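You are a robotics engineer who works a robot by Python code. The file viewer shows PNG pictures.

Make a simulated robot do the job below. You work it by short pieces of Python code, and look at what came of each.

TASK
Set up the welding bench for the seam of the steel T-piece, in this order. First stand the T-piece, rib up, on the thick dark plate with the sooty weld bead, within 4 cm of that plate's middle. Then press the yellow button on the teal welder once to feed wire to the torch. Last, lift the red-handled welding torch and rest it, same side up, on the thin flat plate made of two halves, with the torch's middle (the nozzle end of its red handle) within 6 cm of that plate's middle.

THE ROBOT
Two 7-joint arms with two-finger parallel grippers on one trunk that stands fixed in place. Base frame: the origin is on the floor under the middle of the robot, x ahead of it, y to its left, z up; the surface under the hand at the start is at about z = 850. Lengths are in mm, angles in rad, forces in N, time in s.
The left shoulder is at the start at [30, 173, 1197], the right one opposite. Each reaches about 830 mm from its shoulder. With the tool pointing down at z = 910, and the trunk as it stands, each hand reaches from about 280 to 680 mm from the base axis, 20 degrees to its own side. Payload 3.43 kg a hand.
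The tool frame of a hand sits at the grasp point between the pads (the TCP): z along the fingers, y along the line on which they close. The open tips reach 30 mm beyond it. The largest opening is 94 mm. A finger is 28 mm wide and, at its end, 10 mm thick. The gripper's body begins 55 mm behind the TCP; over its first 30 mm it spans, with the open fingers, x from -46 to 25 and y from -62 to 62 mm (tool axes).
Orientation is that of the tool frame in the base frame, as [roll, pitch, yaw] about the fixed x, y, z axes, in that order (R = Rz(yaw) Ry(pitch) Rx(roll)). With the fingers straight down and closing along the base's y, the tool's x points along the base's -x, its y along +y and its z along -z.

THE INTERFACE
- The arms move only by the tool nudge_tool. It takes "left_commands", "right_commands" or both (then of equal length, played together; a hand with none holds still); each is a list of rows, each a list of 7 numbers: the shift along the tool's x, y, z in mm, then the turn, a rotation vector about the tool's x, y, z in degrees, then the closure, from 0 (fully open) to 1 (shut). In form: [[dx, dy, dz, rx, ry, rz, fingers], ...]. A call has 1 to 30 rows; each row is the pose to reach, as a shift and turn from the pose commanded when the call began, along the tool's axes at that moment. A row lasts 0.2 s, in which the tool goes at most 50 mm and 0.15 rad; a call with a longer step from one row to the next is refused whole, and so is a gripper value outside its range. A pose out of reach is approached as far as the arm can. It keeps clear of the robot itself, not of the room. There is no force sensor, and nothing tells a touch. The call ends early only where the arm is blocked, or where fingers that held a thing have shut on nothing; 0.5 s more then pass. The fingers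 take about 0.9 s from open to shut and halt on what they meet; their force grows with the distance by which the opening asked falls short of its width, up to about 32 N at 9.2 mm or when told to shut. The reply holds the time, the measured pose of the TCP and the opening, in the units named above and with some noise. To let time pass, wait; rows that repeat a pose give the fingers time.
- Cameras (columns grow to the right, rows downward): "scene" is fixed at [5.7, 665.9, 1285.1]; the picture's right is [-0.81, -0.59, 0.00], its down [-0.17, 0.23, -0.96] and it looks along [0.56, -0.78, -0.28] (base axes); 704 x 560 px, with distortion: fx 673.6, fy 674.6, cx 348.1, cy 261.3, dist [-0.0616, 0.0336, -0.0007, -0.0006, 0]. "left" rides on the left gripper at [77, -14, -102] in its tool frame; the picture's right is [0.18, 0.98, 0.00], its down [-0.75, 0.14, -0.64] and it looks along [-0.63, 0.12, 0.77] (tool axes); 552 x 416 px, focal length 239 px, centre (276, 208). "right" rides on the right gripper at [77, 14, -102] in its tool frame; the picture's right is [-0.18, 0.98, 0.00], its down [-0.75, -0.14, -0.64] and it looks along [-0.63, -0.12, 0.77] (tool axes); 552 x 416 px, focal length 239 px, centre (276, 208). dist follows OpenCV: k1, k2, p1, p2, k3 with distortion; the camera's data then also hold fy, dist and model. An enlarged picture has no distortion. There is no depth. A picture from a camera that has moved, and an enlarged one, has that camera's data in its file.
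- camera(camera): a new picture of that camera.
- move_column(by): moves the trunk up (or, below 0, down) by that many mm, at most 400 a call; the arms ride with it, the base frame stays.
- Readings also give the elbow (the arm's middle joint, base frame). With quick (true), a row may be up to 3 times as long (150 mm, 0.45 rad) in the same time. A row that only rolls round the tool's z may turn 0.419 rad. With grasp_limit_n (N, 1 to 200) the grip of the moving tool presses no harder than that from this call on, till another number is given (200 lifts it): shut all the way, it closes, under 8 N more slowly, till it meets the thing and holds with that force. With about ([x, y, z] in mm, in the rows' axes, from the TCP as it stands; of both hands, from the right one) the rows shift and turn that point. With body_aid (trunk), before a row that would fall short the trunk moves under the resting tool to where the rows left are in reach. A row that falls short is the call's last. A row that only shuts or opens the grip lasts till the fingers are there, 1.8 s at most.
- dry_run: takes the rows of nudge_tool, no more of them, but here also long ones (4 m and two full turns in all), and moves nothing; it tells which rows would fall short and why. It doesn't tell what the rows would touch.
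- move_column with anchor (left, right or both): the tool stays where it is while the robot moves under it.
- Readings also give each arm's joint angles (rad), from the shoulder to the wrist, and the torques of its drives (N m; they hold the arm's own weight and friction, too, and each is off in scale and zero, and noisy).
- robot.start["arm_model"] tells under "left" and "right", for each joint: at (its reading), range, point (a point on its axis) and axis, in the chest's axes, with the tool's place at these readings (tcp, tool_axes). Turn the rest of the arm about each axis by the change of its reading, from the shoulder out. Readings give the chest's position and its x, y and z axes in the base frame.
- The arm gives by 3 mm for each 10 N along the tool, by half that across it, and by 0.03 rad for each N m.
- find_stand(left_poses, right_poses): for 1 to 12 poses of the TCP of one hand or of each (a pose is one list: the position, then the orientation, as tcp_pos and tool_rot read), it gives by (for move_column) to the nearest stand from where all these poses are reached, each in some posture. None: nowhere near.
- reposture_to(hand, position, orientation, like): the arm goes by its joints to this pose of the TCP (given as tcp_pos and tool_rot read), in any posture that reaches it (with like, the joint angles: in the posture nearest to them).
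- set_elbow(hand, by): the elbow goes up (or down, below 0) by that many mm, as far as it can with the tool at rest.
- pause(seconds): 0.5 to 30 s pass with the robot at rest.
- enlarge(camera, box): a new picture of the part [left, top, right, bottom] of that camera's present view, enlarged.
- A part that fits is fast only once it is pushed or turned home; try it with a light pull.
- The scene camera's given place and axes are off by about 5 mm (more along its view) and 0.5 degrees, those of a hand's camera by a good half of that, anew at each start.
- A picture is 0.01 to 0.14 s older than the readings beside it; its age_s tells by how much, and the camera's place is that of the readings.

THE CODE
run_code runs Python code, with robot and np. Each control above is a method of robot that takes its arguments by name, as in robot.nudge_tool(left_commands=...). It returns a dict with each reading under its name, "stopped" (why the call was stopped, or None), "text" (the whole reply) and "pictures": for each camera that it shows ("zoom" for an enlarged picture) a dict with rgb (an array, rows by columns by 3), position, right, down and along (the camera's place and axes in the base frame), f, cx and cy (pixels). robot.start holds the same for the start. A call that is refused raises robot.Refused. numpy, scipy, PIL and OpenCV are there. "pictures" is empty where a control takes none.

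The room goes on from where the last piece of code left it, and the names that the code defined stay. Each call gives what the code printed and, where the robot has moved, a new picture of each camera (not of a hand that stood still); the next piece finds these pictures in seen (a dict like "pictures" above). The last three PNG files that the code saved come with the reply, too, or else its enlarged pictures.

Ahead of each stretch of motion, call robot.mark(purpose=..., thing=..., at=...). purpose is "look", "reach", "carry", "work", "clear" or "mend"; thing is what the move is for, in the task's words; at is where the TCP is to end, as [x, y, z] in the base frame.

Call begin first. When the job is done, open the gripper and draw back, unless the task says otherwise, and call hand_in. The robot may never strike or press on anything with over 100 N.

Request:
begin()

```text
The code runs in /workdir/runs/start0.
clock: 0.0
left_tcp_pos: [413.0, 118.3, 1185.7]
left_tool_rot: [3.14, 0.001, -3.142]
left_opening: 94.0
left_joint angles: [-0.339, 0.311, -0.047, 1.838, -0.356, 1.122, 0.471]
left_joint torques: [-4.13, -9.87, 1.82, -5.73, -0.01, 0.15, -0.02]
left_elbow: [156.6, 237.4, 1487.9]
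right_tcp_pos: [485.4, -224.0, 1220.4]
right_tool_rot: [3.141, 0.001, 3.141]
right_opening: 94.0
right_joint angles: [-0.009, 0.412, 0.084, 1.447, -0.393, 1.335, 0.188]
right_joint torques: [-4.12, -13.38, 2.68, -5.12, -0.09, -0.03, -0.19]
right_elbow: [193.0, -267.6, 1463.1]
trunk travel left (down, up): [-314.0, 96.0]
chest position: [-1.0, 0.2, 1196.3]
chest axes: [[1.0, -0.0002, 0.0], [0.0002, 1.0, 0.0], [0.0, 0.0, 1.0]]
at 0 s; pictures: scene, right, left
```

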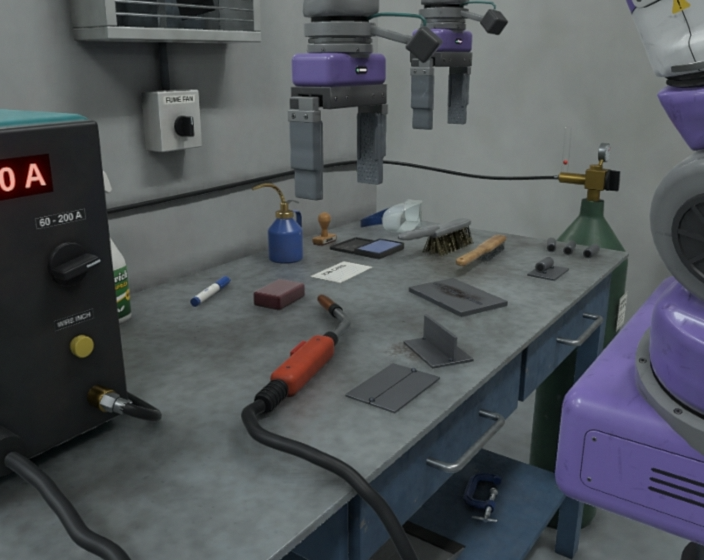

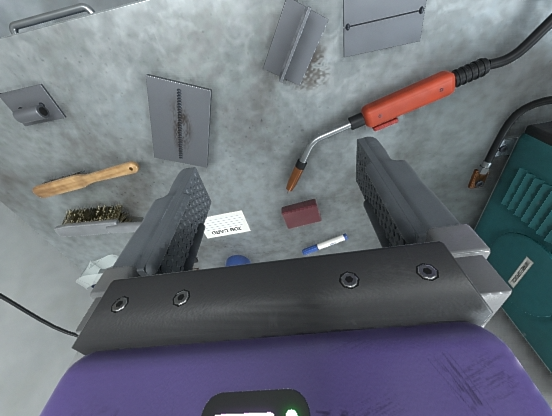

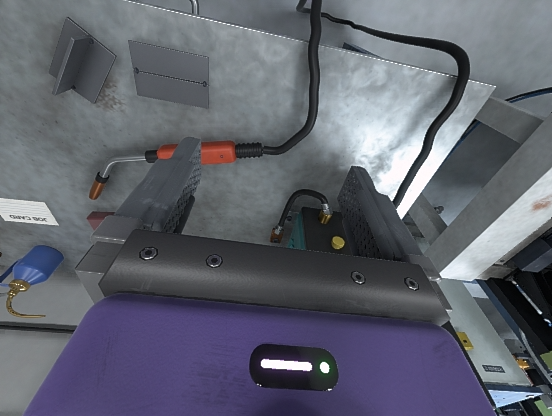

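```python
import pprint
s=robot.start
for k,v in s.items():
    if k not in('pictures','text'): print(k); pprint.pprint(v,width=200,compact=True)
for k,v in s['pictures'].items():
    print(k,{a:b for a,b in v.items() if a!='rgb'})
z1=robot.enlarge(camera='scene',box=[330,260,530,420])
z2=robot.enlarge(camera='scene',box=[220,270,420,430])
z3=robot.enlarge(camera='scene',box=[0,280,200,440])
print({a:b for a,b in z1['pictures']['zoom'].items() if a!='rgb'}, z1['pictures']['zoom']['rgb'].shape)
```

```text
stopped
None
clock
0.0
left_tcp_pos
[413.0, 118.3, 1185.7]
left_tool_rot
[3.14, 0.001, -3.142]
left_opening
94.0
left_joint angles
[-0.339, 0.311, -0.047, 1.838, -0.356, 1.122, 0.471]
left_joint torques
[-4.13, -9.87, 1.82, -5.73, -0.01, 0.15, -0.02]
left_elbow
[156.6, 237.4, 1487.9]
right_tcp_pos
[485.4, -224.0, 1220.4]
right_tool_rot
[3.141, 0.001, 3.141]
right_opening
94.0
right_joint angles
[-0.009, 0.412, 0.084, 1.447, -0.393, 1.335, 0.188]
right_joint torques
[-4.12, -13.38, 2.68, -5.12, -0.09, -0.03, -0.19]
right_elbow
[193.0, -267.6, 1463.1]
trunk travel left (down, up)
[-314.0, 96.0]
chest position
[-1.0, 0.2, 1196.3]
chest axes
[[1.0, -0.0002, 0.0], [0.0002, 1.0, 0.0], [0.0, 0.0, 1.0]]
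arm_model
{'left': {'at': [-0.33877, 0.31137, -0.04625, 1.83853, -0.35675, 1.12294, 0.47072],
          'axis': [[0.0, 0.3429, 0.9394], [0.3323, 0.886, -0.3234], [-0.289, -0.2308, -0.9291], [0.2904, 0.9037, -0.3148], [-0.8033, 0.409, 0.4331], [0.4537, 0.8912, -0.0001], [0.0, 0.0001, 1.0]],
          'point': [[30.0, 119.2, -148.5], [30.0, 173.4, 0.0], [58.0, 195.8, 89.9], [155.5, 235.0, 292.7], [250.5, 200.6, 281.4], [413.1, 117.8, 193.8], [413.0, 117.8, 123.8]],
          'range': [[-2.25147, 2.25147], [-1.46608, 2.05949], [-2.56563, 2.56563], [0.03491, 2.56563], [-2.86234, 2.86234], [-2.00713, 2.00713], [-3.00197, 3.00197]],
          'slides': [False, False, False, False, False, False, False],
          'tcp': [413.0, 117.8, -11.2],
          'tool_axes': [[-1.0, 0.0001, 0.0], [0.0001, 1.0, 0.0], [0.0, -0.0001, -1.0]]},
 'right': {'at': [-0.00838, 0.41137, 0.0836, 1.44635, -0.39287, 1.33535, 0.1885],
           'axis': [[0.0, 0.3429, -0.9394], [-0.0085, 0.9393, 0.3429], [0.3998, -0.3111, 0.8622], [-0.0849, 0.924, 0.3728], [0.9552, 0.1819, -0.2334], [-0.187, 0.9824, 0.0005],
                    [-0.0001, 0.0005, -1.0]],
           'point': [[30.0, -119.2, -148.5], [30.0, -173.4, 0.0], [68.7, -203.5, 83.4], [191.3, -265.9, 265.8], [292.3, -260.5, 275.5], [485.6, -223.7, 228.2], [485.6, -223.6, 158.2]],
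           'range': [[-2.25147, 2.25147], [-1.46608, 2.05949], [-2.56563, 2.56563], [0.03491, 2.56563], [-2.86234, 2.86234], [-2.00713, 2.00713], [-3.00197, 3.00197]],
           'slides': [False, False, False, False, False, False, False],
           'tcp': [485.6, -223.6, 23.2],
           'tool_axes': [[-1.0, 0.0005, 0.0001], [0.0005, 1.0, 0.0005], [-0.0001, 0.0005, -1.0]]}}
scene {'position': array([   5.7,  665.9, 1285.1]), 'right': array([-0.8101, -0.5863,  0.    ]), 'down': array([-0.1665,  0.2301, -0.9588]), 'along': array([ 0.5621, -0.7768, -0.284 ]), 'f': 673.6, 'cx': 348.1, 'cy': 261.3, 'fy': 674.6, 'dist': array([-0.0616,  0.0336, -0.0007, -0.0006,  0.    ]), 'model': 'radial', 'age_s': 0.038}
right {'position': array([ 407. , -208.9, 1322.6]), 'right': array([1.864e-01, 9.825e-01, 8.000e-04]), 'down': array([ 0.7529, -0.1433,  0.6423]), 'along': array([ 0.6311, -0.1191, -0.7665]), 'f': 239.2, 'cx': 276.0, 'cy': 208.0, 'age_s': 0.044}
left {'position': array([ 335.6,  104.3, 1286. ]), 'right': array([-1.845e-01,  9.829e-01,  8.000e-04]), 'down': array([0.7534, 0.1408, 0.6423]), 'along': array([ 0.6311,  0.1191, -0.7664]), 'f': 239.2, 'cx': 276.0, 'cy': 208.0, 'age_s': 0.05}
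{'position': array([   5.7,  665.9, 1285.1]), 'right': array([-0.8101, -0.5863,  0.    ]), 'down': array([-0.1665,  0.2301, -0.9588]), 'along': array([ 0.5621, -0.7768, -0.284 ]), 'f': 2352.7, 'cx': 63.3, 'cy': 4.6, 'age_s': 0.038} (563, 704, 3)
at 0 s; pictures: 002_zoom.png, 003_zoom.png, 004_zoom.png
```

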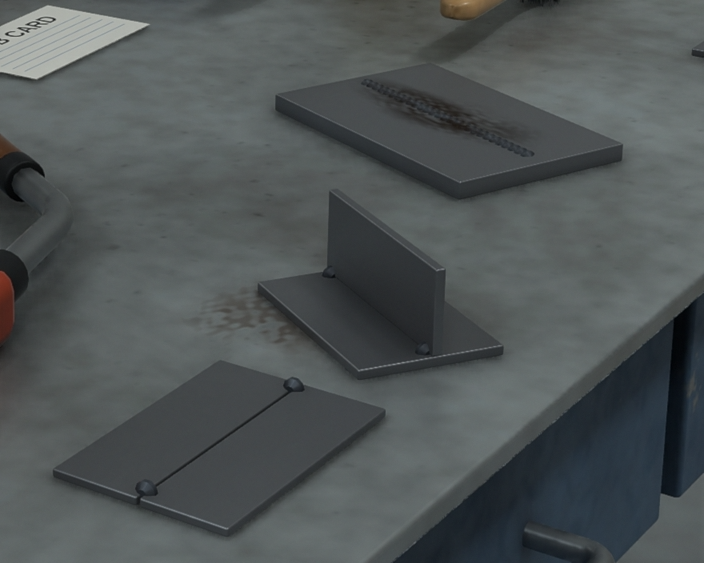

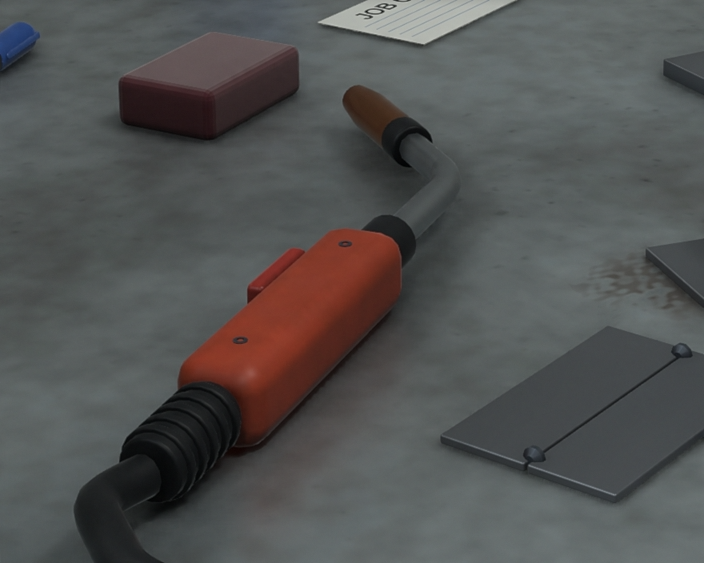

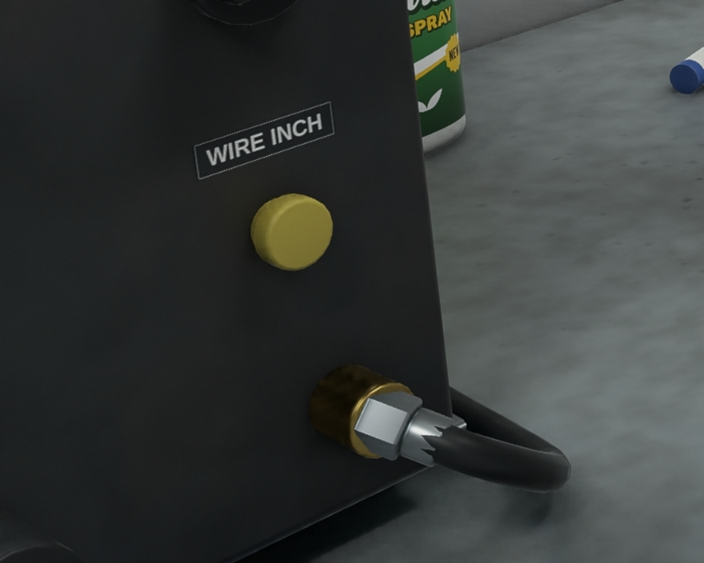

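```python
Z=lambda c,b: robot.enlarge(camera=c,box=b)['pictures']['zoom']
S1,S2,S3=[z['pictures']['zoom'] for z in (z1,z2,z3)]
R1=Z('right',[250,0,440,143])
R2=Z('right',[110,55,270,175])
L1=Z('left',[40,0,220,135])
```

```text
at 0 s; pictures: 005_zoom.png, 006_zoom.png, 007_zoom.png
```

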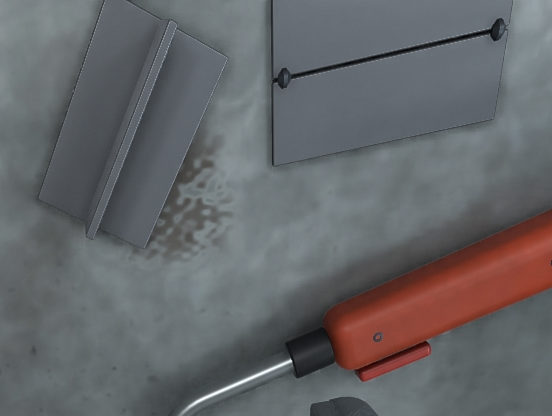

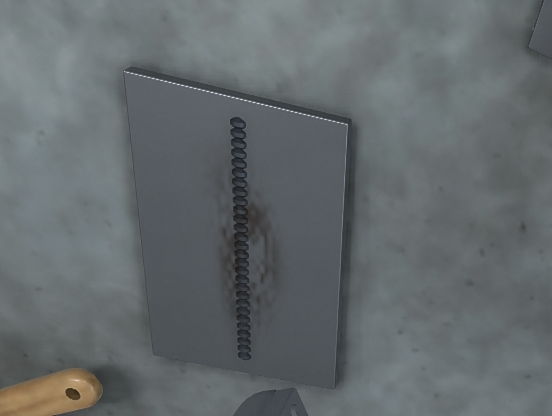

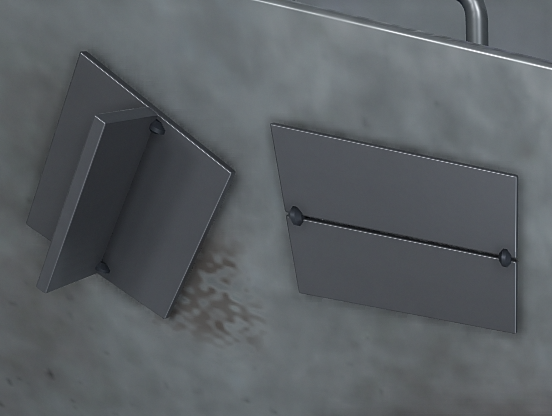

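```python
R3=Z('right',[275,30,505,203])
L2=Z('left',[80,80,280,230])
L3=Z('left',[260,170,380,260])
```

```text
at 0 s; pictures: 008_zoom.png, 009_zoom.png, 010_zoom.png
```

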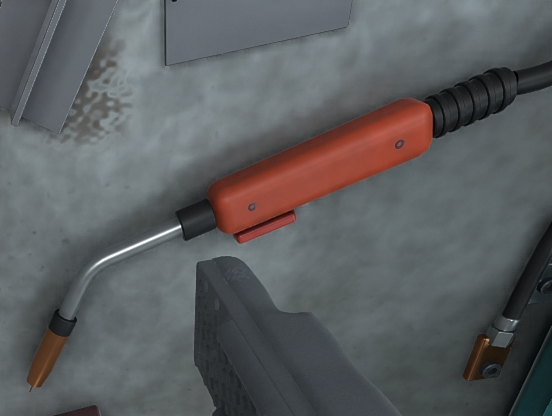

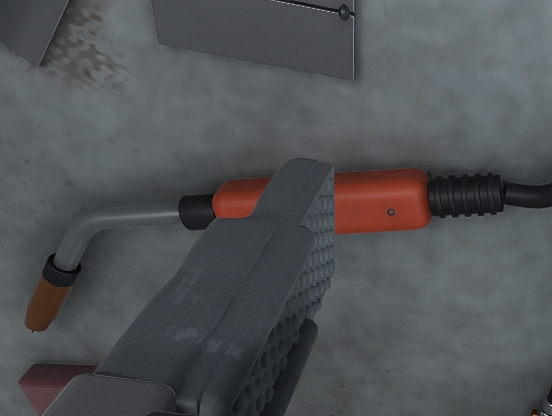

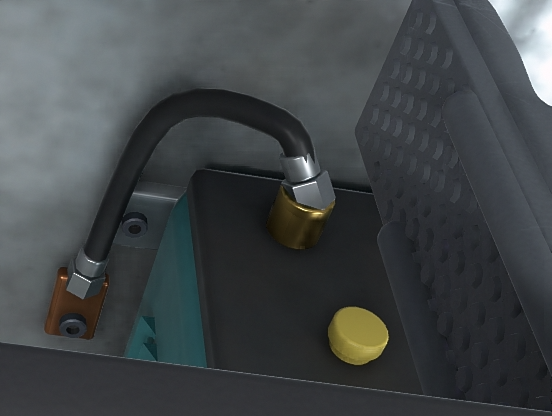

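```python
import cv2
from scipy.spatial.transform import Rotation as Rot, Slerp
np.set_printoptions(precision=1,suppress=True)
def ray(c,u,v):
    if 'dist' in c and c['dist'] is not None:
        K=np.array([[c['f'],0,c['cx']],[0,c.get('fy',c['f']),c['cy']],[0,0,1.]])
        x,y=cv2.undistortPoints(np.array([[[u,v]]],float),K,np.array(c['dist']))[0,0]
    else: x,y=(u-c['cx'])/c['f'],(v-c['cy'])/c['f']
    d=np.array(c['along'])+x*np.array(c['right'])+y*np.array(c['down'])
    return np.array(c['position'],float),d/np.linalg.norm(d)
def onz(c,u,v,z):
    p,d=ray(c,u,v); return p+d*(z-p[2])/d[2]
def tri(*obs):
    A=np.zeros((3,3));b=np.zeros(3);rs=[ray(*o) for o in obs]
    for p,d in rs:
        M=np.eye(3)-np.outer(d,d);A+=M;b+=M@p
    x=np.linalg.solve(A,b)
    return x,np.array([np.linalg.norm(np.cross(x-p,d)) for p,d in rs])
def proj(c,X):
    q=np.array(X,float)-c['position']; z=q@c['along']
    return np.array([c['cx']+c['f']*(q@c['right'])/z,c['cy']+c['f']*(q@c['down'])/z])
P=dict(
 rib_near=[(S1,440,270),(R1,173,22),(L1,100,119)],
 rib_far=[(S1,334,190),(R1,90,238),(L1,42,290)],
 Tb_nearL=[(S1,359,372),(R1,227,60),(L1,232,174)],
 Tb_farL=[(S1,258,283),(R1,146,248),(L1,166,318)],
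 Tb_nearR=[(S1,503,346),(L1,82,52)],
 Tb_farR=[(R1,39,200),(L1,27,222)],
 thin_farR=[(S1,221,361),(R1,274,165),(L1,299,292)],
 thin_farL=[(S1,53,472),(R1,494,120),(L1,515,333)],
 thin_nearL=[(S1,228,529),(L1,517,177)],
 thin_nearR=[(S1,385,409),(L1,272,124)],
 tackR=[(S1,293,383),(R1,284,77),(L1,295,215)],
 tackL=[(S1,146,486),(R1,498,29),(L1,505,257)],
 thick_farL=[(S1,276,96),(R2,334,388)],
 thick_nearL=[(S1,460,182),(R2,348,124)],
 thick_nearR=[(S1,622,144),(R2,124,71)],
 thick_farR=[(S1,430,63),(R2,153,354)],
 bead_near=[(S1,528,152),(R2,237,122)],
 bead_far=[(S1,367,82),(R2,244,356)],
 screw1=[(S2,345,244),(R3,252,207)],
 screw2=[(S2,240,340),(R3,399,144),(L2,391,212)],
 tip=[(S2,350,93),(R3,33,385),(L2,33,328)],
 button=[(S3,297,233),(L3,358,330)],
)
T={}
for k,o in P.items():
    T[k],e=tri(*o); print(k,T[k],e)
```

```text
rib_near [ 415.  -161.8  897. ] [4.7 1.9 5.6]
rib_far [ 497.  -215.8  897.1] [5.3 2.5 6.2]
Tb_nearL [ 435.7 -131.2  857. ] [5.  2.1 5.3]
Tb_farL [ 516.8 -184.2  858. ] [4.8 2.8 5.6]
Tb_nearR [ 394.6 -180.6  863. ] [4.9 4.9]
Tb_farR [ 484.  -245.6  843.4] [0. 0.]
thin_farR [ 488.1 -107.4  857.3] [4.3 2.1 4.5]
thin_farL [488.7  10.9 857.1] [3.4 2.1 2.5]
thin_nearL [408.8  12.9 860.2] [3.6 3.6]
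thin_nearR [ 407.5 -101.7  862.1] [4.3 4.3]
tackR [ 448.8 -101.9  859.7] [3.8 2.1 4.8]
tackL [449.    5.3 860.1] [3.1 1.8 3.4]
thick_farL [ 638.8 -407.2  865.4] [2.2 2.2]
thick_nearL [ 493.9 -343.4  865.9] [2.3 2.3]
thick_nearR [ 450.5 -443.4  865.5] [2.3 2.3]
thick_farR [ 595.2 -506.9  866.5] [2.2 2.2]
bead_near [ 482.3 -397.8  868. ] [2. 2.]
bead_far [ 606.3 -452.1  867.6] [2.2 2.2]
screw1 [585.  -55.4 891.4] [2. 2.]
screw2 [559.5  43.1 890.5] [2.4 2.3 2.4]
tip [ 726.9 -237.7  873.5] [3.4 3.2 5.8]
button [647.4 282.1 981.5] [1.1 1.1]
at 0 s; pictures: none, as the robot has not moved
```

```python
from scipy.optimize import least_squares
def cid(c):
    p=np.array(c['position'])
    return 0 if p[1]>600 else (1 if p[1]<0 else 2)
def adj(c,x):
    c2=dict(c);R=Rot.from_rotvec(x[3:]).as_matrix()
    c2['position']=np.array(c['position'])+x[:3]
    for a in('right','down','along'): c2[a]=R@np.array(c[a])
    return c2
keys=[k for k in P if k not in('tip',)]
groups=[['rib_near','rib_far'],['Tb_nearL','Tb_farL','Tb_nearR','Tb_farR'],['thin_farR','thin_farL','thin_nearL','thin_nearR'],['tackR','tackL'],['thick_farL','thick_nearL','thick_nearR','thick_farR'],['bead_near','bead_far']]
def res(x):
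    cam=x[:18].reshape(3,6);X=dict(zip(keys,x[18:].reshape(-1,3)));r=[]
    for k in keys:
        for c,u,v in P[k]:
            r+=list((proj(adj(c,cam[cid(c)]),X[k])-[u,v])/1.5)
    for i,(a,b) in enumerate([(5,.009),(3,.006),(3,.006)]):
        r+=list(cam[i,:3]/a)+list(cam[i,3:]/b)
    for g in groups:
        z=np.array([X[k][2] for k in g]); r+=list((z-z.mean())/0.2)
    r.append((X['Tb_nearL'][2]-X['thin_farR'][2]-3)/1.5)
    r.append((X['thick_farL'][2]-X['thin_farR'][2]-8)/2)
    return np.array(r)
x0=np.r_[np.zeros(18),np.concatenate([T[k] for k in keys])]
sol=least_squares(res,x0,x_scale='jac')
cam=sol.x[:18].reshape(3,6);X=dict(zip(keys,sol.x[18:].reshape(-1,3)))
print(sol.cost); print(cam[:,:3]);print(np.degrees(cam[:,3:]).round(2).tolist())
for k in keys: print(k,X[k])
S4=Z('scene',[0,100,200,300])
S5=Z('scene',[0,290,300,530])
R4=Z('right',[420,80,552,380])
```

```text
12.744513246972552
[[ 1.5  0.7 -4.1]
 [ 1.6 -0.1 -4.1]
 [-2.2 -0.2  5.6]]
[[0.21, -0.24, 0.05], [-0.0, 0.12, -0.04], [-0.2, -0.04, -0.0]]
rib_near [ 416.7 -163.6  893.7]
rib_far [ 499.2 -218.   893.7]
Tb_nearL [ 437.5 -132.8  853.6]
Tb_farL [ 519.4 -186.5  853.7]
Tb_nearR [ 399.  -190.   853.7]
Tb_farR [ 481.6 -244.8  853.7]
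thin_farR [ 490.6 -109.4  852.4]
thin_farL [491.2  10.2 852.4]
thin_nearL [412.3   9.8 852.4]
thin_nearR [ 412.1 -109.1  852.4]
tackR [ 451.  -103.6  855.5]
tackL [451.3   4.4 855.4]
thick_farL [ 642.4 -407.4  859. ]
thick_nearL [ 497.  -343.5  859.1]
thick_nearR [ 453.4 -443.6  859. ]
thick_farR [ 599.1 -508.3  859.1]
bead_near [ 485.5 -398.2  861. ]
bead_far [ 609.9 -452.7  861. ]
screw1 [588.1 -54.2 885.8]
screw2 [562.8  42.5 885.8]
button [651.8 284.4 979.1]
at 0 s; pictures: 011_zoom.png, 012_zoom.png, 013_zoom.png
```

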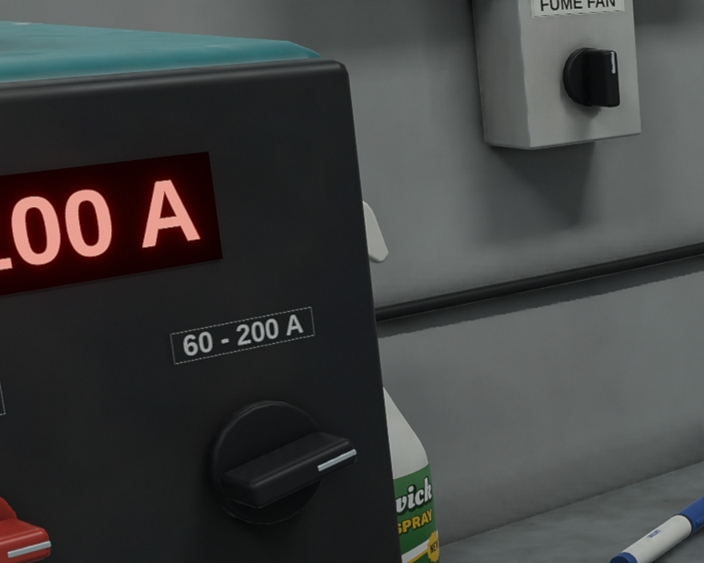

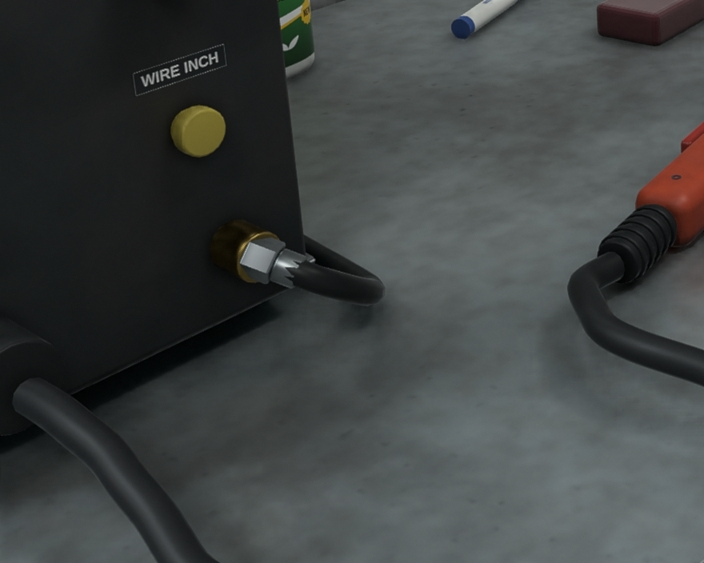

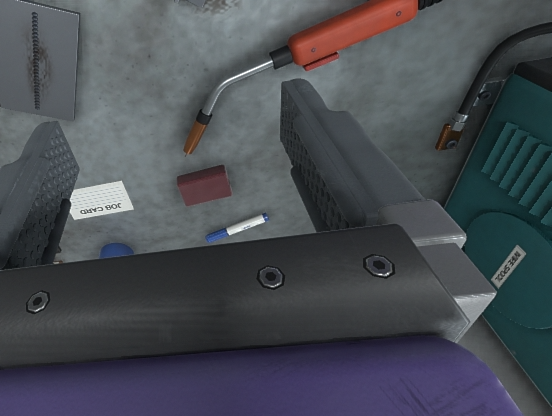

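```python
D=np.diag([-1.,1,-1])
def Rdown(deg): return Rot.from_euler('z',deg,degrees=True).as_matrix()@D
cmd={h:[np.array(s[h+'_tcp_pos'],float),Rdown(0),0.0] for h in('left','right')}
last=s
def show(r,hs=('left','right')):
    print('t',r['clock'],'stopped',r['stopped'])
    for h in hs:
        Rm=Rot.from_euler('xyz',r[h+'_tool_rot']).as_matrix()
        print(h,r[h+'_tcp_pos'],'cmd',cmd[h][0],'roterr',np.degrees(Rot.from_matrix(Rm@cmd[h][1].T).as_rotvec()),'open',r[h+'_opening'],'\n  q',r[h+'_joint angles'],'tq',r[h+'_joint torques'],'elbow',r[h+'_elbow'])
def torows(h,poses):
    p0,R0,_=cmd[h]
    return [[float(a) for a in np.r_[R0.T@(p-p0),np.degrees(Rot.from_matrix(R0.T@R).as_rotvec()),g]] for p,R,g in poses]
def path(h,p,R=None,g=None,via=(),vmax=38,wmax=.125,n=None,rspan=(0,1),gspan=(0,1),start=None):
    """smooth Bezier path from the commanded pose"""
    p0,R0,g0=start or cmd[h]; R=R0 if R is None else R; g=g0 if g is None else g
    C=[p0]+[np.array(v,float) for v in via]+[np.array(p,float)]
    def bez(t):
        c=C
        while len(c)>1: c=[a*(1-t)+b*t for a,b in zip(c,c[1:])]
        return c[0]
    ts=np.linspace(0,1,300);pts=np.array([bez(t) for t in ts]);L=np.r_[0,np.cumsum(np.linalg.norm(np.diff(pts,axis=0),axis=1))]+ts*1e-6
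    rv=Rot.from_matrix(R0.T@R).as_rotvec()
    def prof(t,a=.3):
        v=1/(1-a)
        return v*t*t/(2*a) if t<a else (1-v*(1-t)**2/(2*a) if t>1-a else v*(t-a/2))
    sp=lambda u,s_: min(1,max(0,(u-s_[0])/(s_[1]-s_[0])))
    if n is None: n=max(2,int(np.ceil(max(L[-1]/vmax,np.linalg.norm(rv)/wmax/(rspan[1]-rspan[0]))/0.7)))
    out=[]
    for i in range(1,n+1):
        u=prof(i/n)
        out.append((bez(np.interp(u*L[-1],L,ts)),R0@Rot.from_rotvec(rv*sp(u,rspan)).as_matrix(),g0+(g-g0)*sp(u,gspan)))
    return out
def go(left=None,right=None,**kw):
    global last
    a={h+'_commands':torows(h,ps) for h,ps in(('left',left),('right',right)) if ps}
    r=robot.nudge_tool(**a,**kw); last=r
    for h,ps in(('left',left),('right',right)):
        if ps: cmd[h]=list(ps[-1])
    show(r,[h for h,ps in(('left',left),('right',right)) if ps])
    if r['stopped']: print(r['text'])
    return r
def dry(left=None,right=None):
    a={h+'_commands':torows(h,ps) for h,ps in(('left',left),('right',right)) if ps}
    print(robot.dry_run(**a)['text'])
A=lambda *x: np.array(x,float)
dry(right=[(A(458.5,-190,965),Rdown(-33.4),.5),(A(458.5,-190,895),Rdown(-33.4),.5),(A(480,-250,960),Rdown(-33.4),.5),(A(548,-426,950),Rdown(-24),.5),(A(548,-426,905),Rdown(-24),.5),(A(548,-426,1000),Rdown(-24),.5)])
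# welder face direction
for c,a,b,z in[(S4,(0,176),(209,152),1150),(S4,(0,294),(222,259),1120),(S3,(194,146),(331,101),1010),(S3,(199,179),(334,134),1000),(S5,(75,395),(280,293),860),(L3,(205,170),(370,193),860)]:
    c=adj(c,cam[cid(c)]);p,q=onz(c,*a,z),onz(c,*b,z);d=q-p;print(p,q,np.degrees(np.arctan2(d[1],d[0])))
```

```text
every row is in reach
[ 990.5  213.1 1150. ] [ 989.8  100.7 1150. ] -90.34947812866935
[ 840.7  290.3 1120. ] [ 837.5  189.  1120. ] -91.78437565552554
[ 674.3  302.3 1010. ] [ 674.5  252.7 1010. ] -89.71421091899693
[ 671.1  304.  1000. ] [ 670.5  255.6 1000. ] -90.72116712913909
[676.9 351.7 860. ] [679.2 234.9 860. ] -88.84457739765489
[672.8 234.7 860. ] [671.9 322.7 860. ] 90.62331468935534
at 0 s; pictures: scene
```

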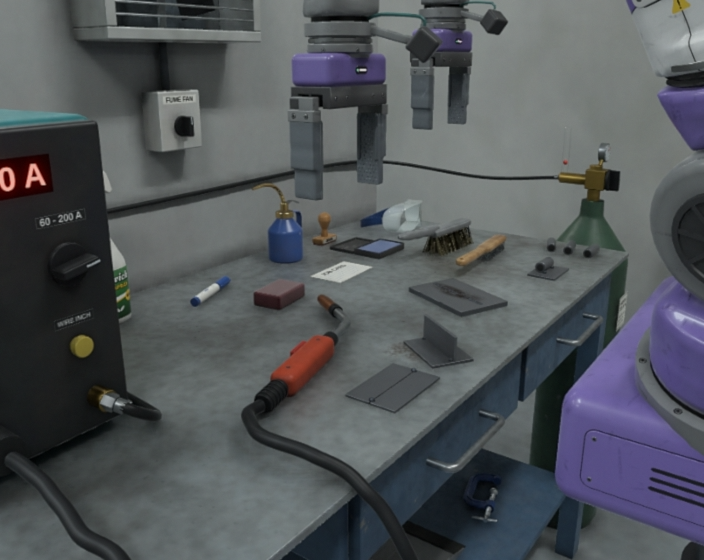

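```python
robot.mark(purpose='reach',thing='steel T-piece',at=[458.5,-190,895])
r=go(right=path('right',A(458.5,-190,955),Rdown(-33.4),.55,via=[A(458.5,-190,1080)],rspan=(0,.9),gspan=(0,.8)))
```

```text
t 2.6 stopped None
right [458.8, -189.1, 954.0] cmd [ 458.5 -190.   955. ] roterr [0.  0.3 0. ] open 41.9 
  q [-0.054, 0.77, -0.155, 1.843, -0.459, 0.567, 0.92] tq [-5.14, -15.19, 1.22, -2.83, -0.14, -0.13, -0.14] elbow [280.3, -238.4, 1393.1]
at 3 s; pictures: scene, right
```

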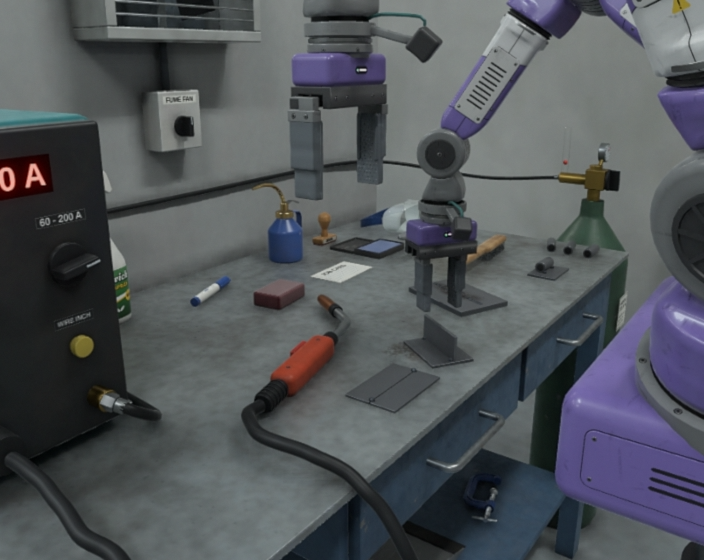

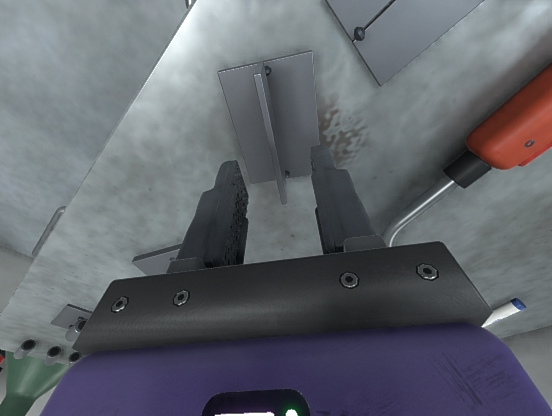

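```python
R5=Z('right',[160,40,390,213])
S6=Z('scene',[370,260,510,372])
for k in('rib_near','rib_far','Tb_nearL','Tb_nearR','thin_farR'): print(k,proj(R5,X[k]))
for sg in(1,-1):
    print('tip',proj(adj(S6,cam[0]),cmd['right'][0]+cmd['right'][1]@A(0,sg*31,30)),proj(R5,A(*r['right_tcp_pos'])+cmd['right'][1]@A(14,sg*21,30)))
```

```text
rib_near [241.9  80.5]
rib_far [303.6 386.1]
Tb_nearL [371.2  28.5]
Tb_nearR [148.7  74.2]
thin_farR [529.9 108.4]
tip [258.7 244.4] [359.3 246.8]
tip [440.7 218.3] [193.2 275.5]
at 3 s; pictures: 018_zoom.png, 019_zoom.png
```

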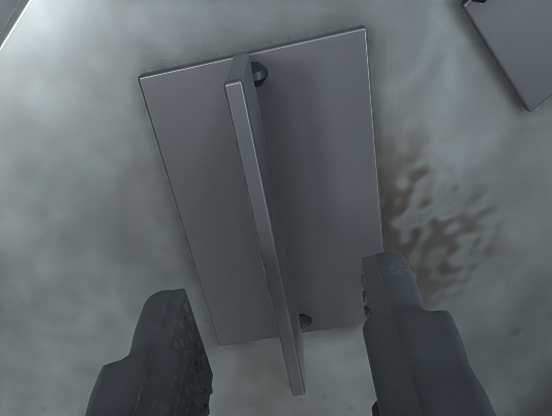

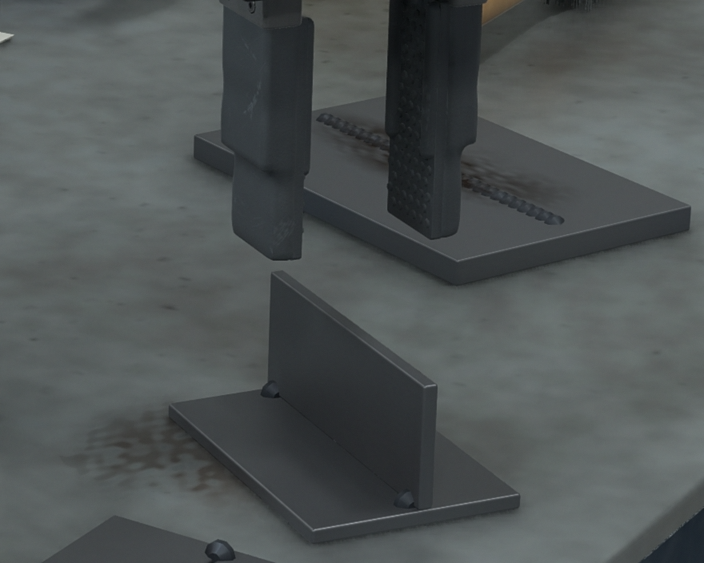

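```python
def avgcam(name,c,n=8):
    cs=[robot.camera(camera=name)['pictures'][name] for _ in range(n)]
    c2=dict(c)
    for a in('position','right','down','along'): c2[a]=np.mean([k[a] for k in cs],axis=0)
    print('cam sd',np.std([k['position'] for k in cs],axis=0),c2['position'],c['position'])
    return c2
R5a=avgcam('right',R5)
S6a=adj(S6,cam[0])
for c in(R5a,):
    a,e=tri((c,233,84),(S6a,430,386));b,e2=tri((c,298,394),(S6a,277,271));print(a,e,b,e2,(a+b)/2,np.degrees(np.arctan2(*(b-a)[[1,0]])))
    print(tri((c,365,28),(S6a,313,530)),tri((c,139,78),(S6a,520,495)))
    for z in(852,856,860): print(z,np.linalg.norm(onz(c,365,28,z)-onz(c,139,78,z)),np.linalg.norm(onz(c,219,345,z)-onz(c,139,78,z)))
```

```text
cam sd [0. 0. 0.] [ 402.  -136.1 1056.2] [ 402.  -136.1 1056.2]
[ 416.6 -165.5  893.1] [1. 1.] [ 501.4 -222.6  892.4] [0.1 0.1] [ 459.  -194.   892.7] -33.974499685265684
(array([ 436.8, -133.8,  853.5]), array([0.7, 0.7])) (array([ 398.5, -192.5,  853. ]), array([1.2, 1.2]))
852 71.03425036917315 102.29658705169922
856 69.64278611120696 100.29273617899209
860 68.25132185324078 98.28888530628495
at 3 s; pictures: none, as the robot has not moved
```

```python
robot.mark(purpose='reach',thing='steel T-piece',at=[458,-191.5,894])
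ps=path('right',A(458,-191.5,894),Rdown(-33.8),.55,n=4)
ps+=[(ps[-1][0],ps[-1][1],1.0)]
r=go(right=ps)
```

```text
t 4.7 stopped None
right [459.2, -190.6, 893.8] cmd [ 458.  -191.5  894. ] roterr [ 0.2  0.3 -0. ] open 9.4 
  q [-0.03, 0.922, -0.19, 1.806, -0.471, 0.44, 0.937] tq [-5.35, -16.57, 1.38, -2.4, -0.18, -0.22, -0.19] elbow [306.8, -228.9, 1354.4]
at 5 s; pictures: scene, right
```

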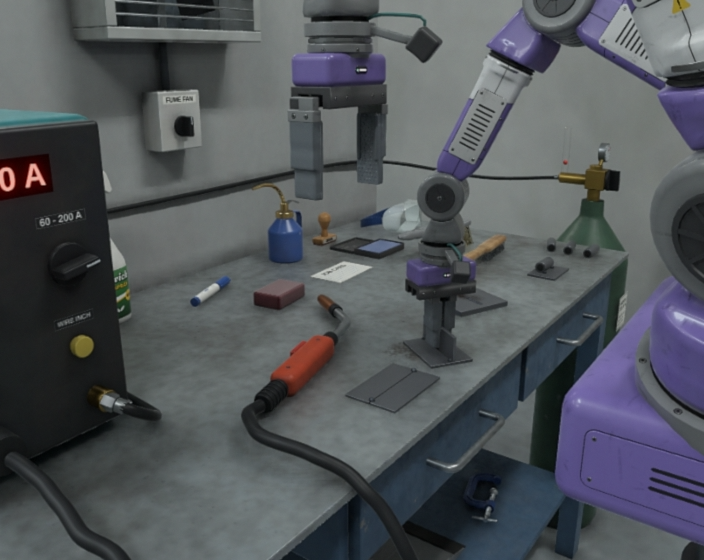

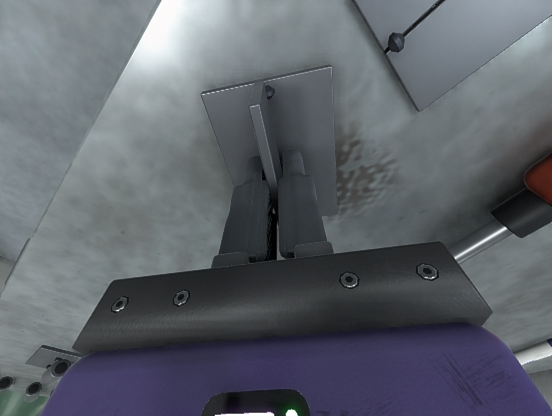

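```python
print(r['text'])
e=robot.enlarge(camera='right',box=[190,90,370,226]);print(e['text'])
R6=e['pictures']['zoom']
S7=Z('scene',[370,270,510,382])
```

```text
clock: 4.7
left_tcp_pos: [413.0, 118.4, 1185.7]
left_tool_rot: [3.14, 0.001, -3.142]
left_opening: 94.0
left_joint angles: [-0.339, 0.312, -0.047, 1.838, -0.356, 1.122, 0.471]
left_joint torques: [-3.95, -9.79, 1.73, -5.63, 0.02, 0.13, -0.01]
left_elbow: [156.6, 237.4, 1487.9]
right_tcp_pos: [459.2, -190.6, 893.8]
right_tool_rot: [3.141, -0.006, 2.551]
right_opening: 9.4
right_joint angles: [-0.03, 0.922, -0.19, 1.806, -0.471, 0.44, 0.937]
right_joint torques: [-5.35, -16.57, 1.38, -2.4, -0.18, -0.22, -0.19]
right_elbow: [306.8, -228.9, 1354.4]
right joints allow a turn about the tool's z of: [3.316, -4.538]
trunk travel left (down, up): [-314.0, 96.0]
chest position: [-1.0, 0.2, 1196.3]
chest axes: [[1.0, 0.0, 0.0], [0.0, 1.0, 0.0], [0.0, 0.0, 1.0]]
3.06 times; it has an f, cx and cy of its own
at 5 s; pictures: 030_zoom.png, 031_zoom.png
```

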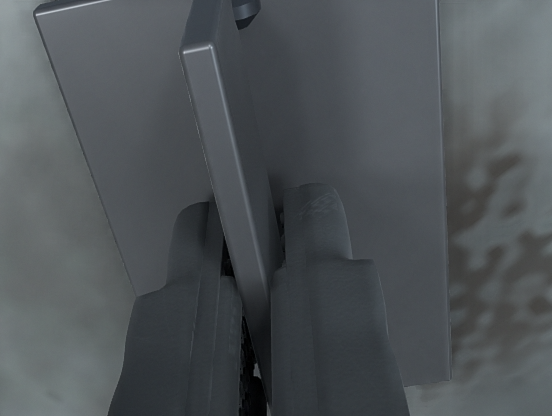

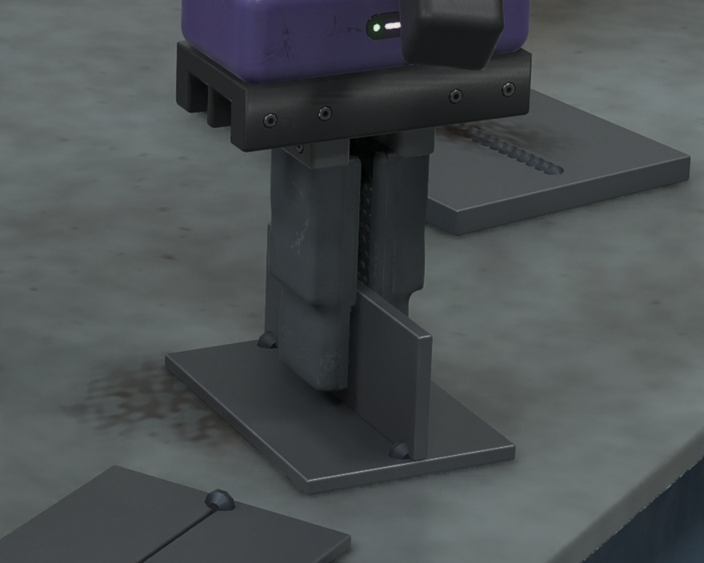

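```python
e=robot.camera(camera='right');print(e['text'],[k for k in e])
e=robot.dry_run(right_commands=[[0,0,-10,0,0,0,1]]);print(e['text'],[k for k in e])
```

```text
taken ['stopped', 'text', 'taken', 'pictures']
every row is in reach ['stopped', 'text', 'every row is in reach', 'pictures']
at 5 s; pictures: scene
```

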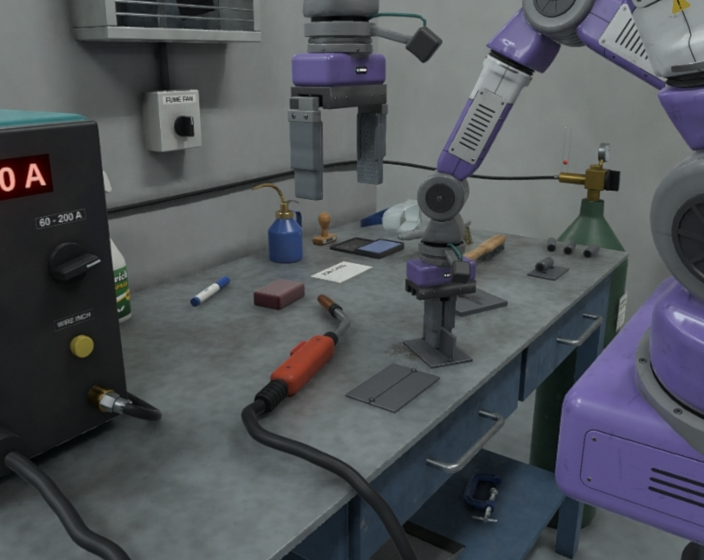

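```python
robot.mark(purpose='carry',thing='steel T-piece',at=[547,-426,905])
r=go(right=path('right',A(547,-426,922),via=[A(458,-191.5,985),A(547,-426,985)],vmax=32))
S8=Z('scene',[390,230,530,342])
R7=Z('right',[130,10,420,230])
```

```text
t 7.9 stopped None
right [545.5, -426.1, 920.2] cmd [ 547. -426.  922.] roterr [-0.   0.1  0. ] open 9.4 
  q [0.456, 1.061, -0.028, 0.99, -0.354, 0.96, 0.309] tq [-6.49, -23.72, 1.65, -5.77, -0.15, -0.03, -0.18] elbow [298.1, -343.1, 1268.8]
at 8 s; pictures: scene, right, 036_zoom.png, 037_zoom.png
```

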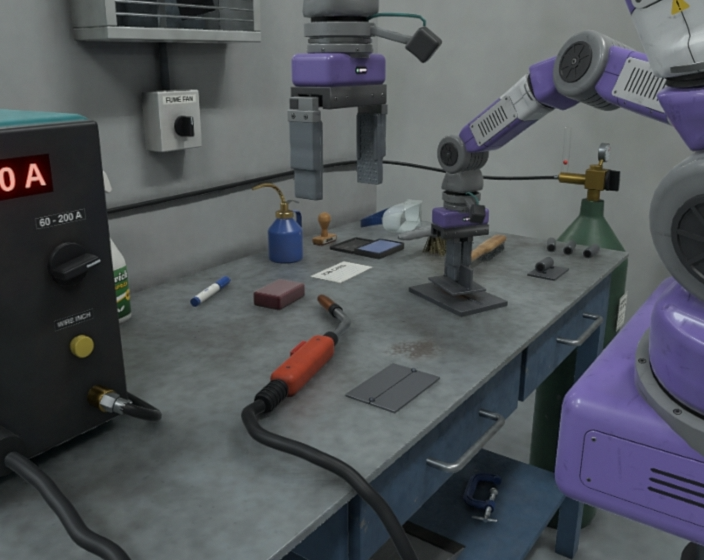

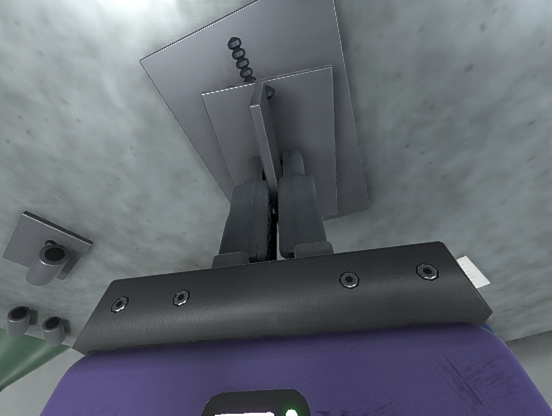

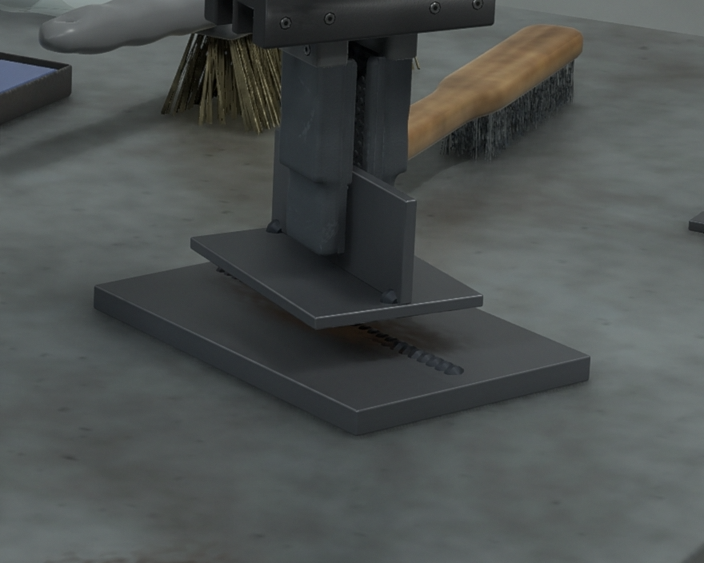

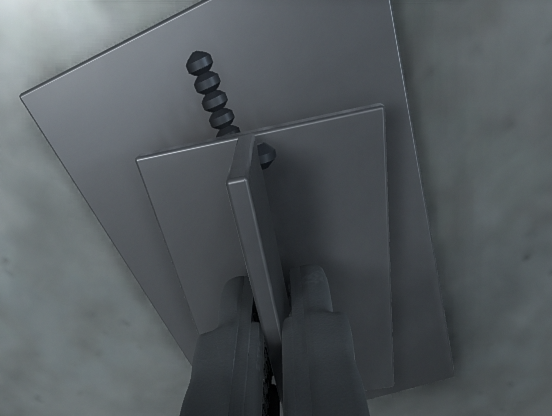

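```python
robot.mark(purpose='carry',thing='steel T-piece',at=[547,-426,903.5])
r=go(right=path('right',A(547,-426,903.5),n=3))
S9=Z('scene',[390,230,530,342])
```

```text
t 8.8 stopped None
right [547.9, -426.9, 903.4] cmd [ 547.  -426.   903.5] roterr [-0.   0.1  0. ] open 9.4 
  q [0.464, 1.103, -0.03, 0.962, -0.354, 0.946, 0.305] tq [-6.21, -22.61, 1.48, -4.86, -0.13, -0.12, -0.24] elbow [300.2, -339.2, 1256.2]
at 9 s; pictures: scene, right, 040_zoom.png
```

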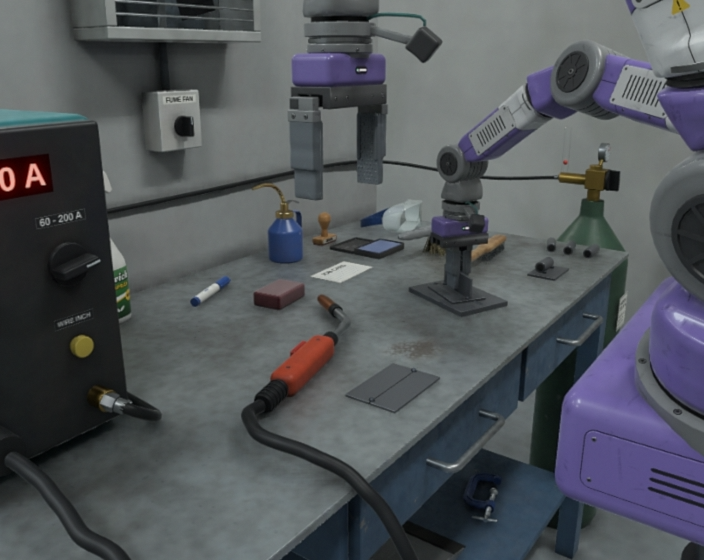

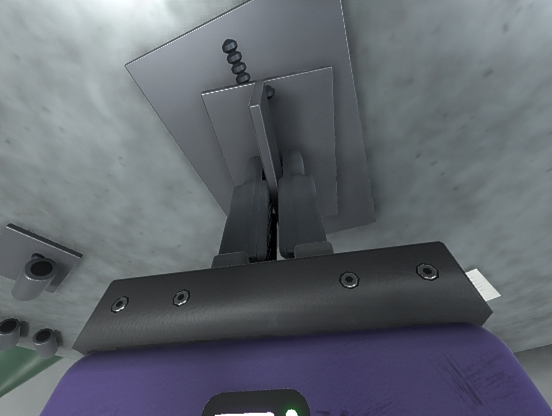

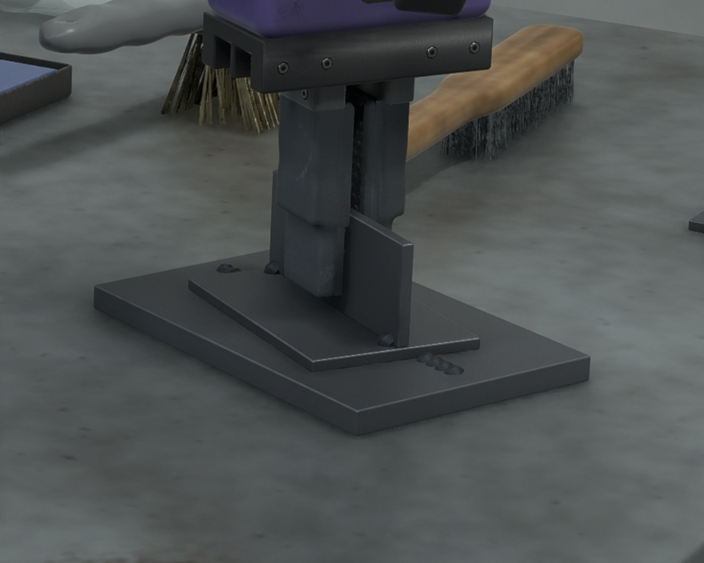

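```python
robot.mark(purpose='clear',thing='steel T-piece',at=[500,-400,1060])
st=(cmd['right'][0],cmd['right'][1],.6)
ps=[st]+path('right',A(500,-400,1060),g=0,via=[A(547,-426,1010)],start=st)
r=go(right=ps)
S10=Z('scene',[390,230,530,342])
def Rfwd(below,yaw=0): return Rot.from_euler('z',yaw,degrees=True).as_matrix()@Rot.from_euler('y',-(90-below),degrees=True).as_matrix()@D
for b in(20,30,45):
    ps=path('left',A(585,284,982),Rfwd(b),1.0,via=[A(470,270,1010)])
    print(b,len(ps),Rfwd(b)[:,2]); dry(left=ps+[(A(635,284,982),Rfwd(b),1.)])
```

```text
t 11.5 stopped None
right [499.7, -399.2, 1059.6] cmd [ 500. -400. 1060.] roterr [-0.1 -0.3  0. ] open 93.9 
  q [0.379, 0.641, -0.007, 1.381, -0.379, 1.014, 0.391] tq [-4.9, -17.38, 2.42, -4.82, -0.04, 0.06, -0.21] elbow [234.9, -333.6, 1394.0]
20 14 [ 0.9  0.  -0.3]
every row is in reach
30 13 [ 0.9  0.  -0.5]
every row is in reach
45 13 [ 0.7  0.  -0.7]
every row is in reach
at 11 s; pictures: scene, right, 043_zoom.png
```

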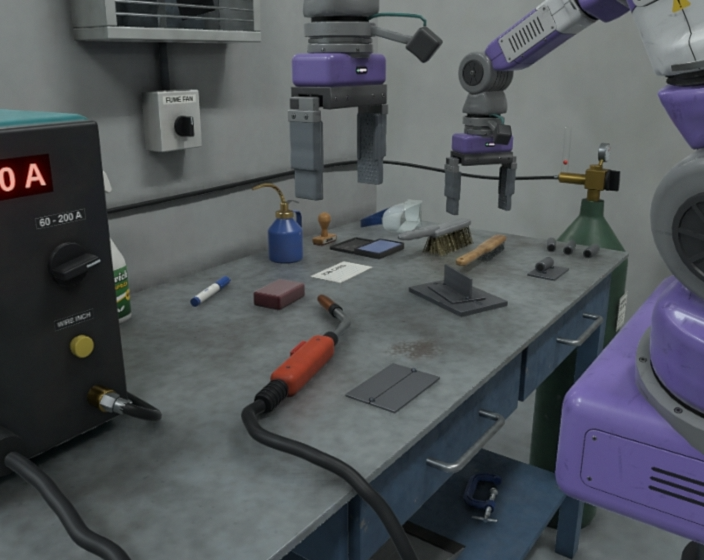

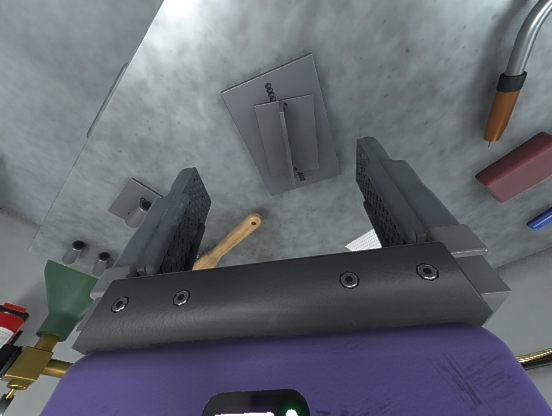

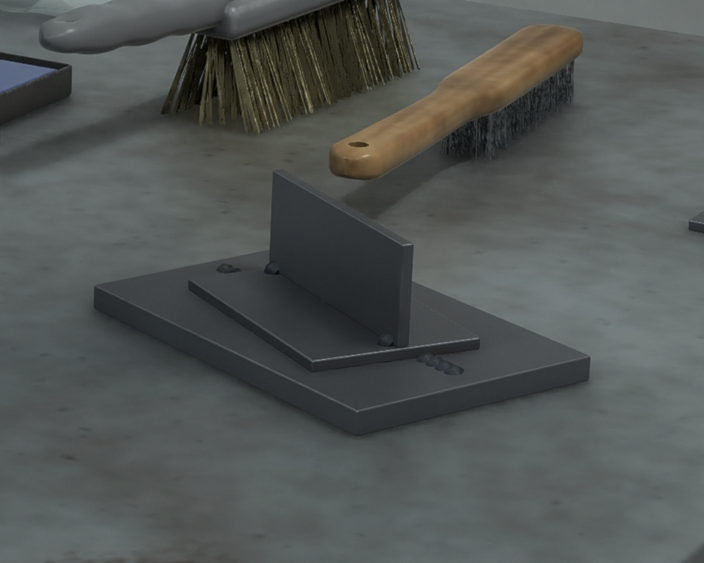

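```python
W0=Z('right',[440,90,540,190])
W0s=Z('scene',[270,260,390,356])
def fk(h,q):
    m=s['arm_model'][h];R=np.eye(3);t=np.zeros(3);ax=[];pt=[]
    for a,p,d in zip(m['axis'],m['point'],np.array(q)-m['at']):
        a=A(*a);a/=np.linalg.norm(a);p=A(*p);ax.append(R@a);pt.append(R@p+t)
        Ri=Rot.from_rotvec(a*d).as_matrix();t=t+R@(p-Ri@p);R=R@Ri
    c=A(-1,.2,1196.3);tcp=R@m['tcp']+t
    J=np.array([np.r_[np.cross(a,tcp-p),a*300] for a,p in zip(ax,pt)]).T
    return tcp+c,R@np.array(m['tool_axes']).T,J,np.array(pt)+c
def sim(h,ps,q=None):
    q=np.array(last[h+'_joint angles'] if q is None else q)
    for p,R,_ in ps:
        for i in range(40):
            t,Rc,J,pt=fk(h,q);e=np.r_[p-t,300*Rot.from_matrix(R@Rc.T).as_rotvec()]
            q=q+.3*J.T@np.linalg.solve(J@J.T+25*np.eye(6),e)
        print(p,q.round(2).tolist(),pt[3])
    return q
for b in(20,):
    ps=path('left',A(585,284,982),Rfwd(b),1.0,via=[A(470,270,1010)])
    q=sim('left',ps+[(A(635,284,982),Rfwd(b),1.)])
```

```text
[ 414.   120.8 1182.8] [-0.33, 0.31, -0.05, 1.85, -0.37, 1.1, 0.47] [ 153.6  236.3 1489.1]
[ 416.9  128.4 1174. ] [-0.32, 0.29, -0.06, 1.89, -0.4, 1.03, 0.47] [ 149.8  239.9 1489.9]
[ 422.2  140.9 1159.4] [-0.31, 0.27, -0.08, 1.97, -0.45, 0.9, 0.49] [ 144.8  245.2 1490.7]
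[ 430.2  158.3 1139.1] [-0.29, 0.26, -0.12, 2.06, -0.54, 0.72, 0.52] [ 141.1  250.8 1490.7]
[ 441.1  178.7 1115.1] [-0.28, 0.26, -0.2, 2.15, -0.7, 0.49, 0.61] [ 142.9  254.  1489.2]
[ 453.7  198.8 1091.4] [-0.35, 0.3, -0.39, 2.23, -1.0, 0.24, 0.86] [ 153.6  246.  1486.9]
[ 468.2  218.1 1068.2] [-0.83, 0.63, -1.11, 2.27, -1.11, -0.3, 1.08] [ 189.2  139.7 1476.3]
[ 485.3  236.3 1046. ] [-0.77, 0.85, -1.19, 2.28, -0.83, -0.62, 0.89] [ 231.6  101.1 1439.1]
[ 505.4  253.1 1025.1] [-0.66, 0.99, -1.16, 2.25, -0.64, -0.85, 0.78] [ 268.8   94.  1399.7]
[ 529.1  267.4 1006.6] [-0.55, 1.11, -1.11, 2.18, -0.48, -1.02, 0.72] [ 298.5   98.7 1360.6]
[552.  276.7 993.7] [-0.46, 1.2, -1.06, 2.09, -0.37, -1.12, 0.69] [ 317.   106.  1329.5]
[569.9 281.5 986.4] [-0.41, 1.25, -1.04, 2.02, -0.29, -1.18, 0.67] [ 326.9  111.6 1308.8]
[581.2 283.5 983. ] [-0.38, 1.28, -1.02, 1.97, -0.25, -1.2, 0.66] [ 331.7  114.8 1297. ]
[585. 284. 982.] [-0.38, 1.29, -1.01, 1.95, -0.24, -1.21, 0.65] [ 333.1  115.9 1293.3]
[635. 284. 982.] [-0.34, 1.32, -1.0, 1.75, -0.25, -1.05, 0.7] [ 337.6  122.3 1281.9]
at 11 s; pictures: 048_zoom.png, 049_zoom.png
```

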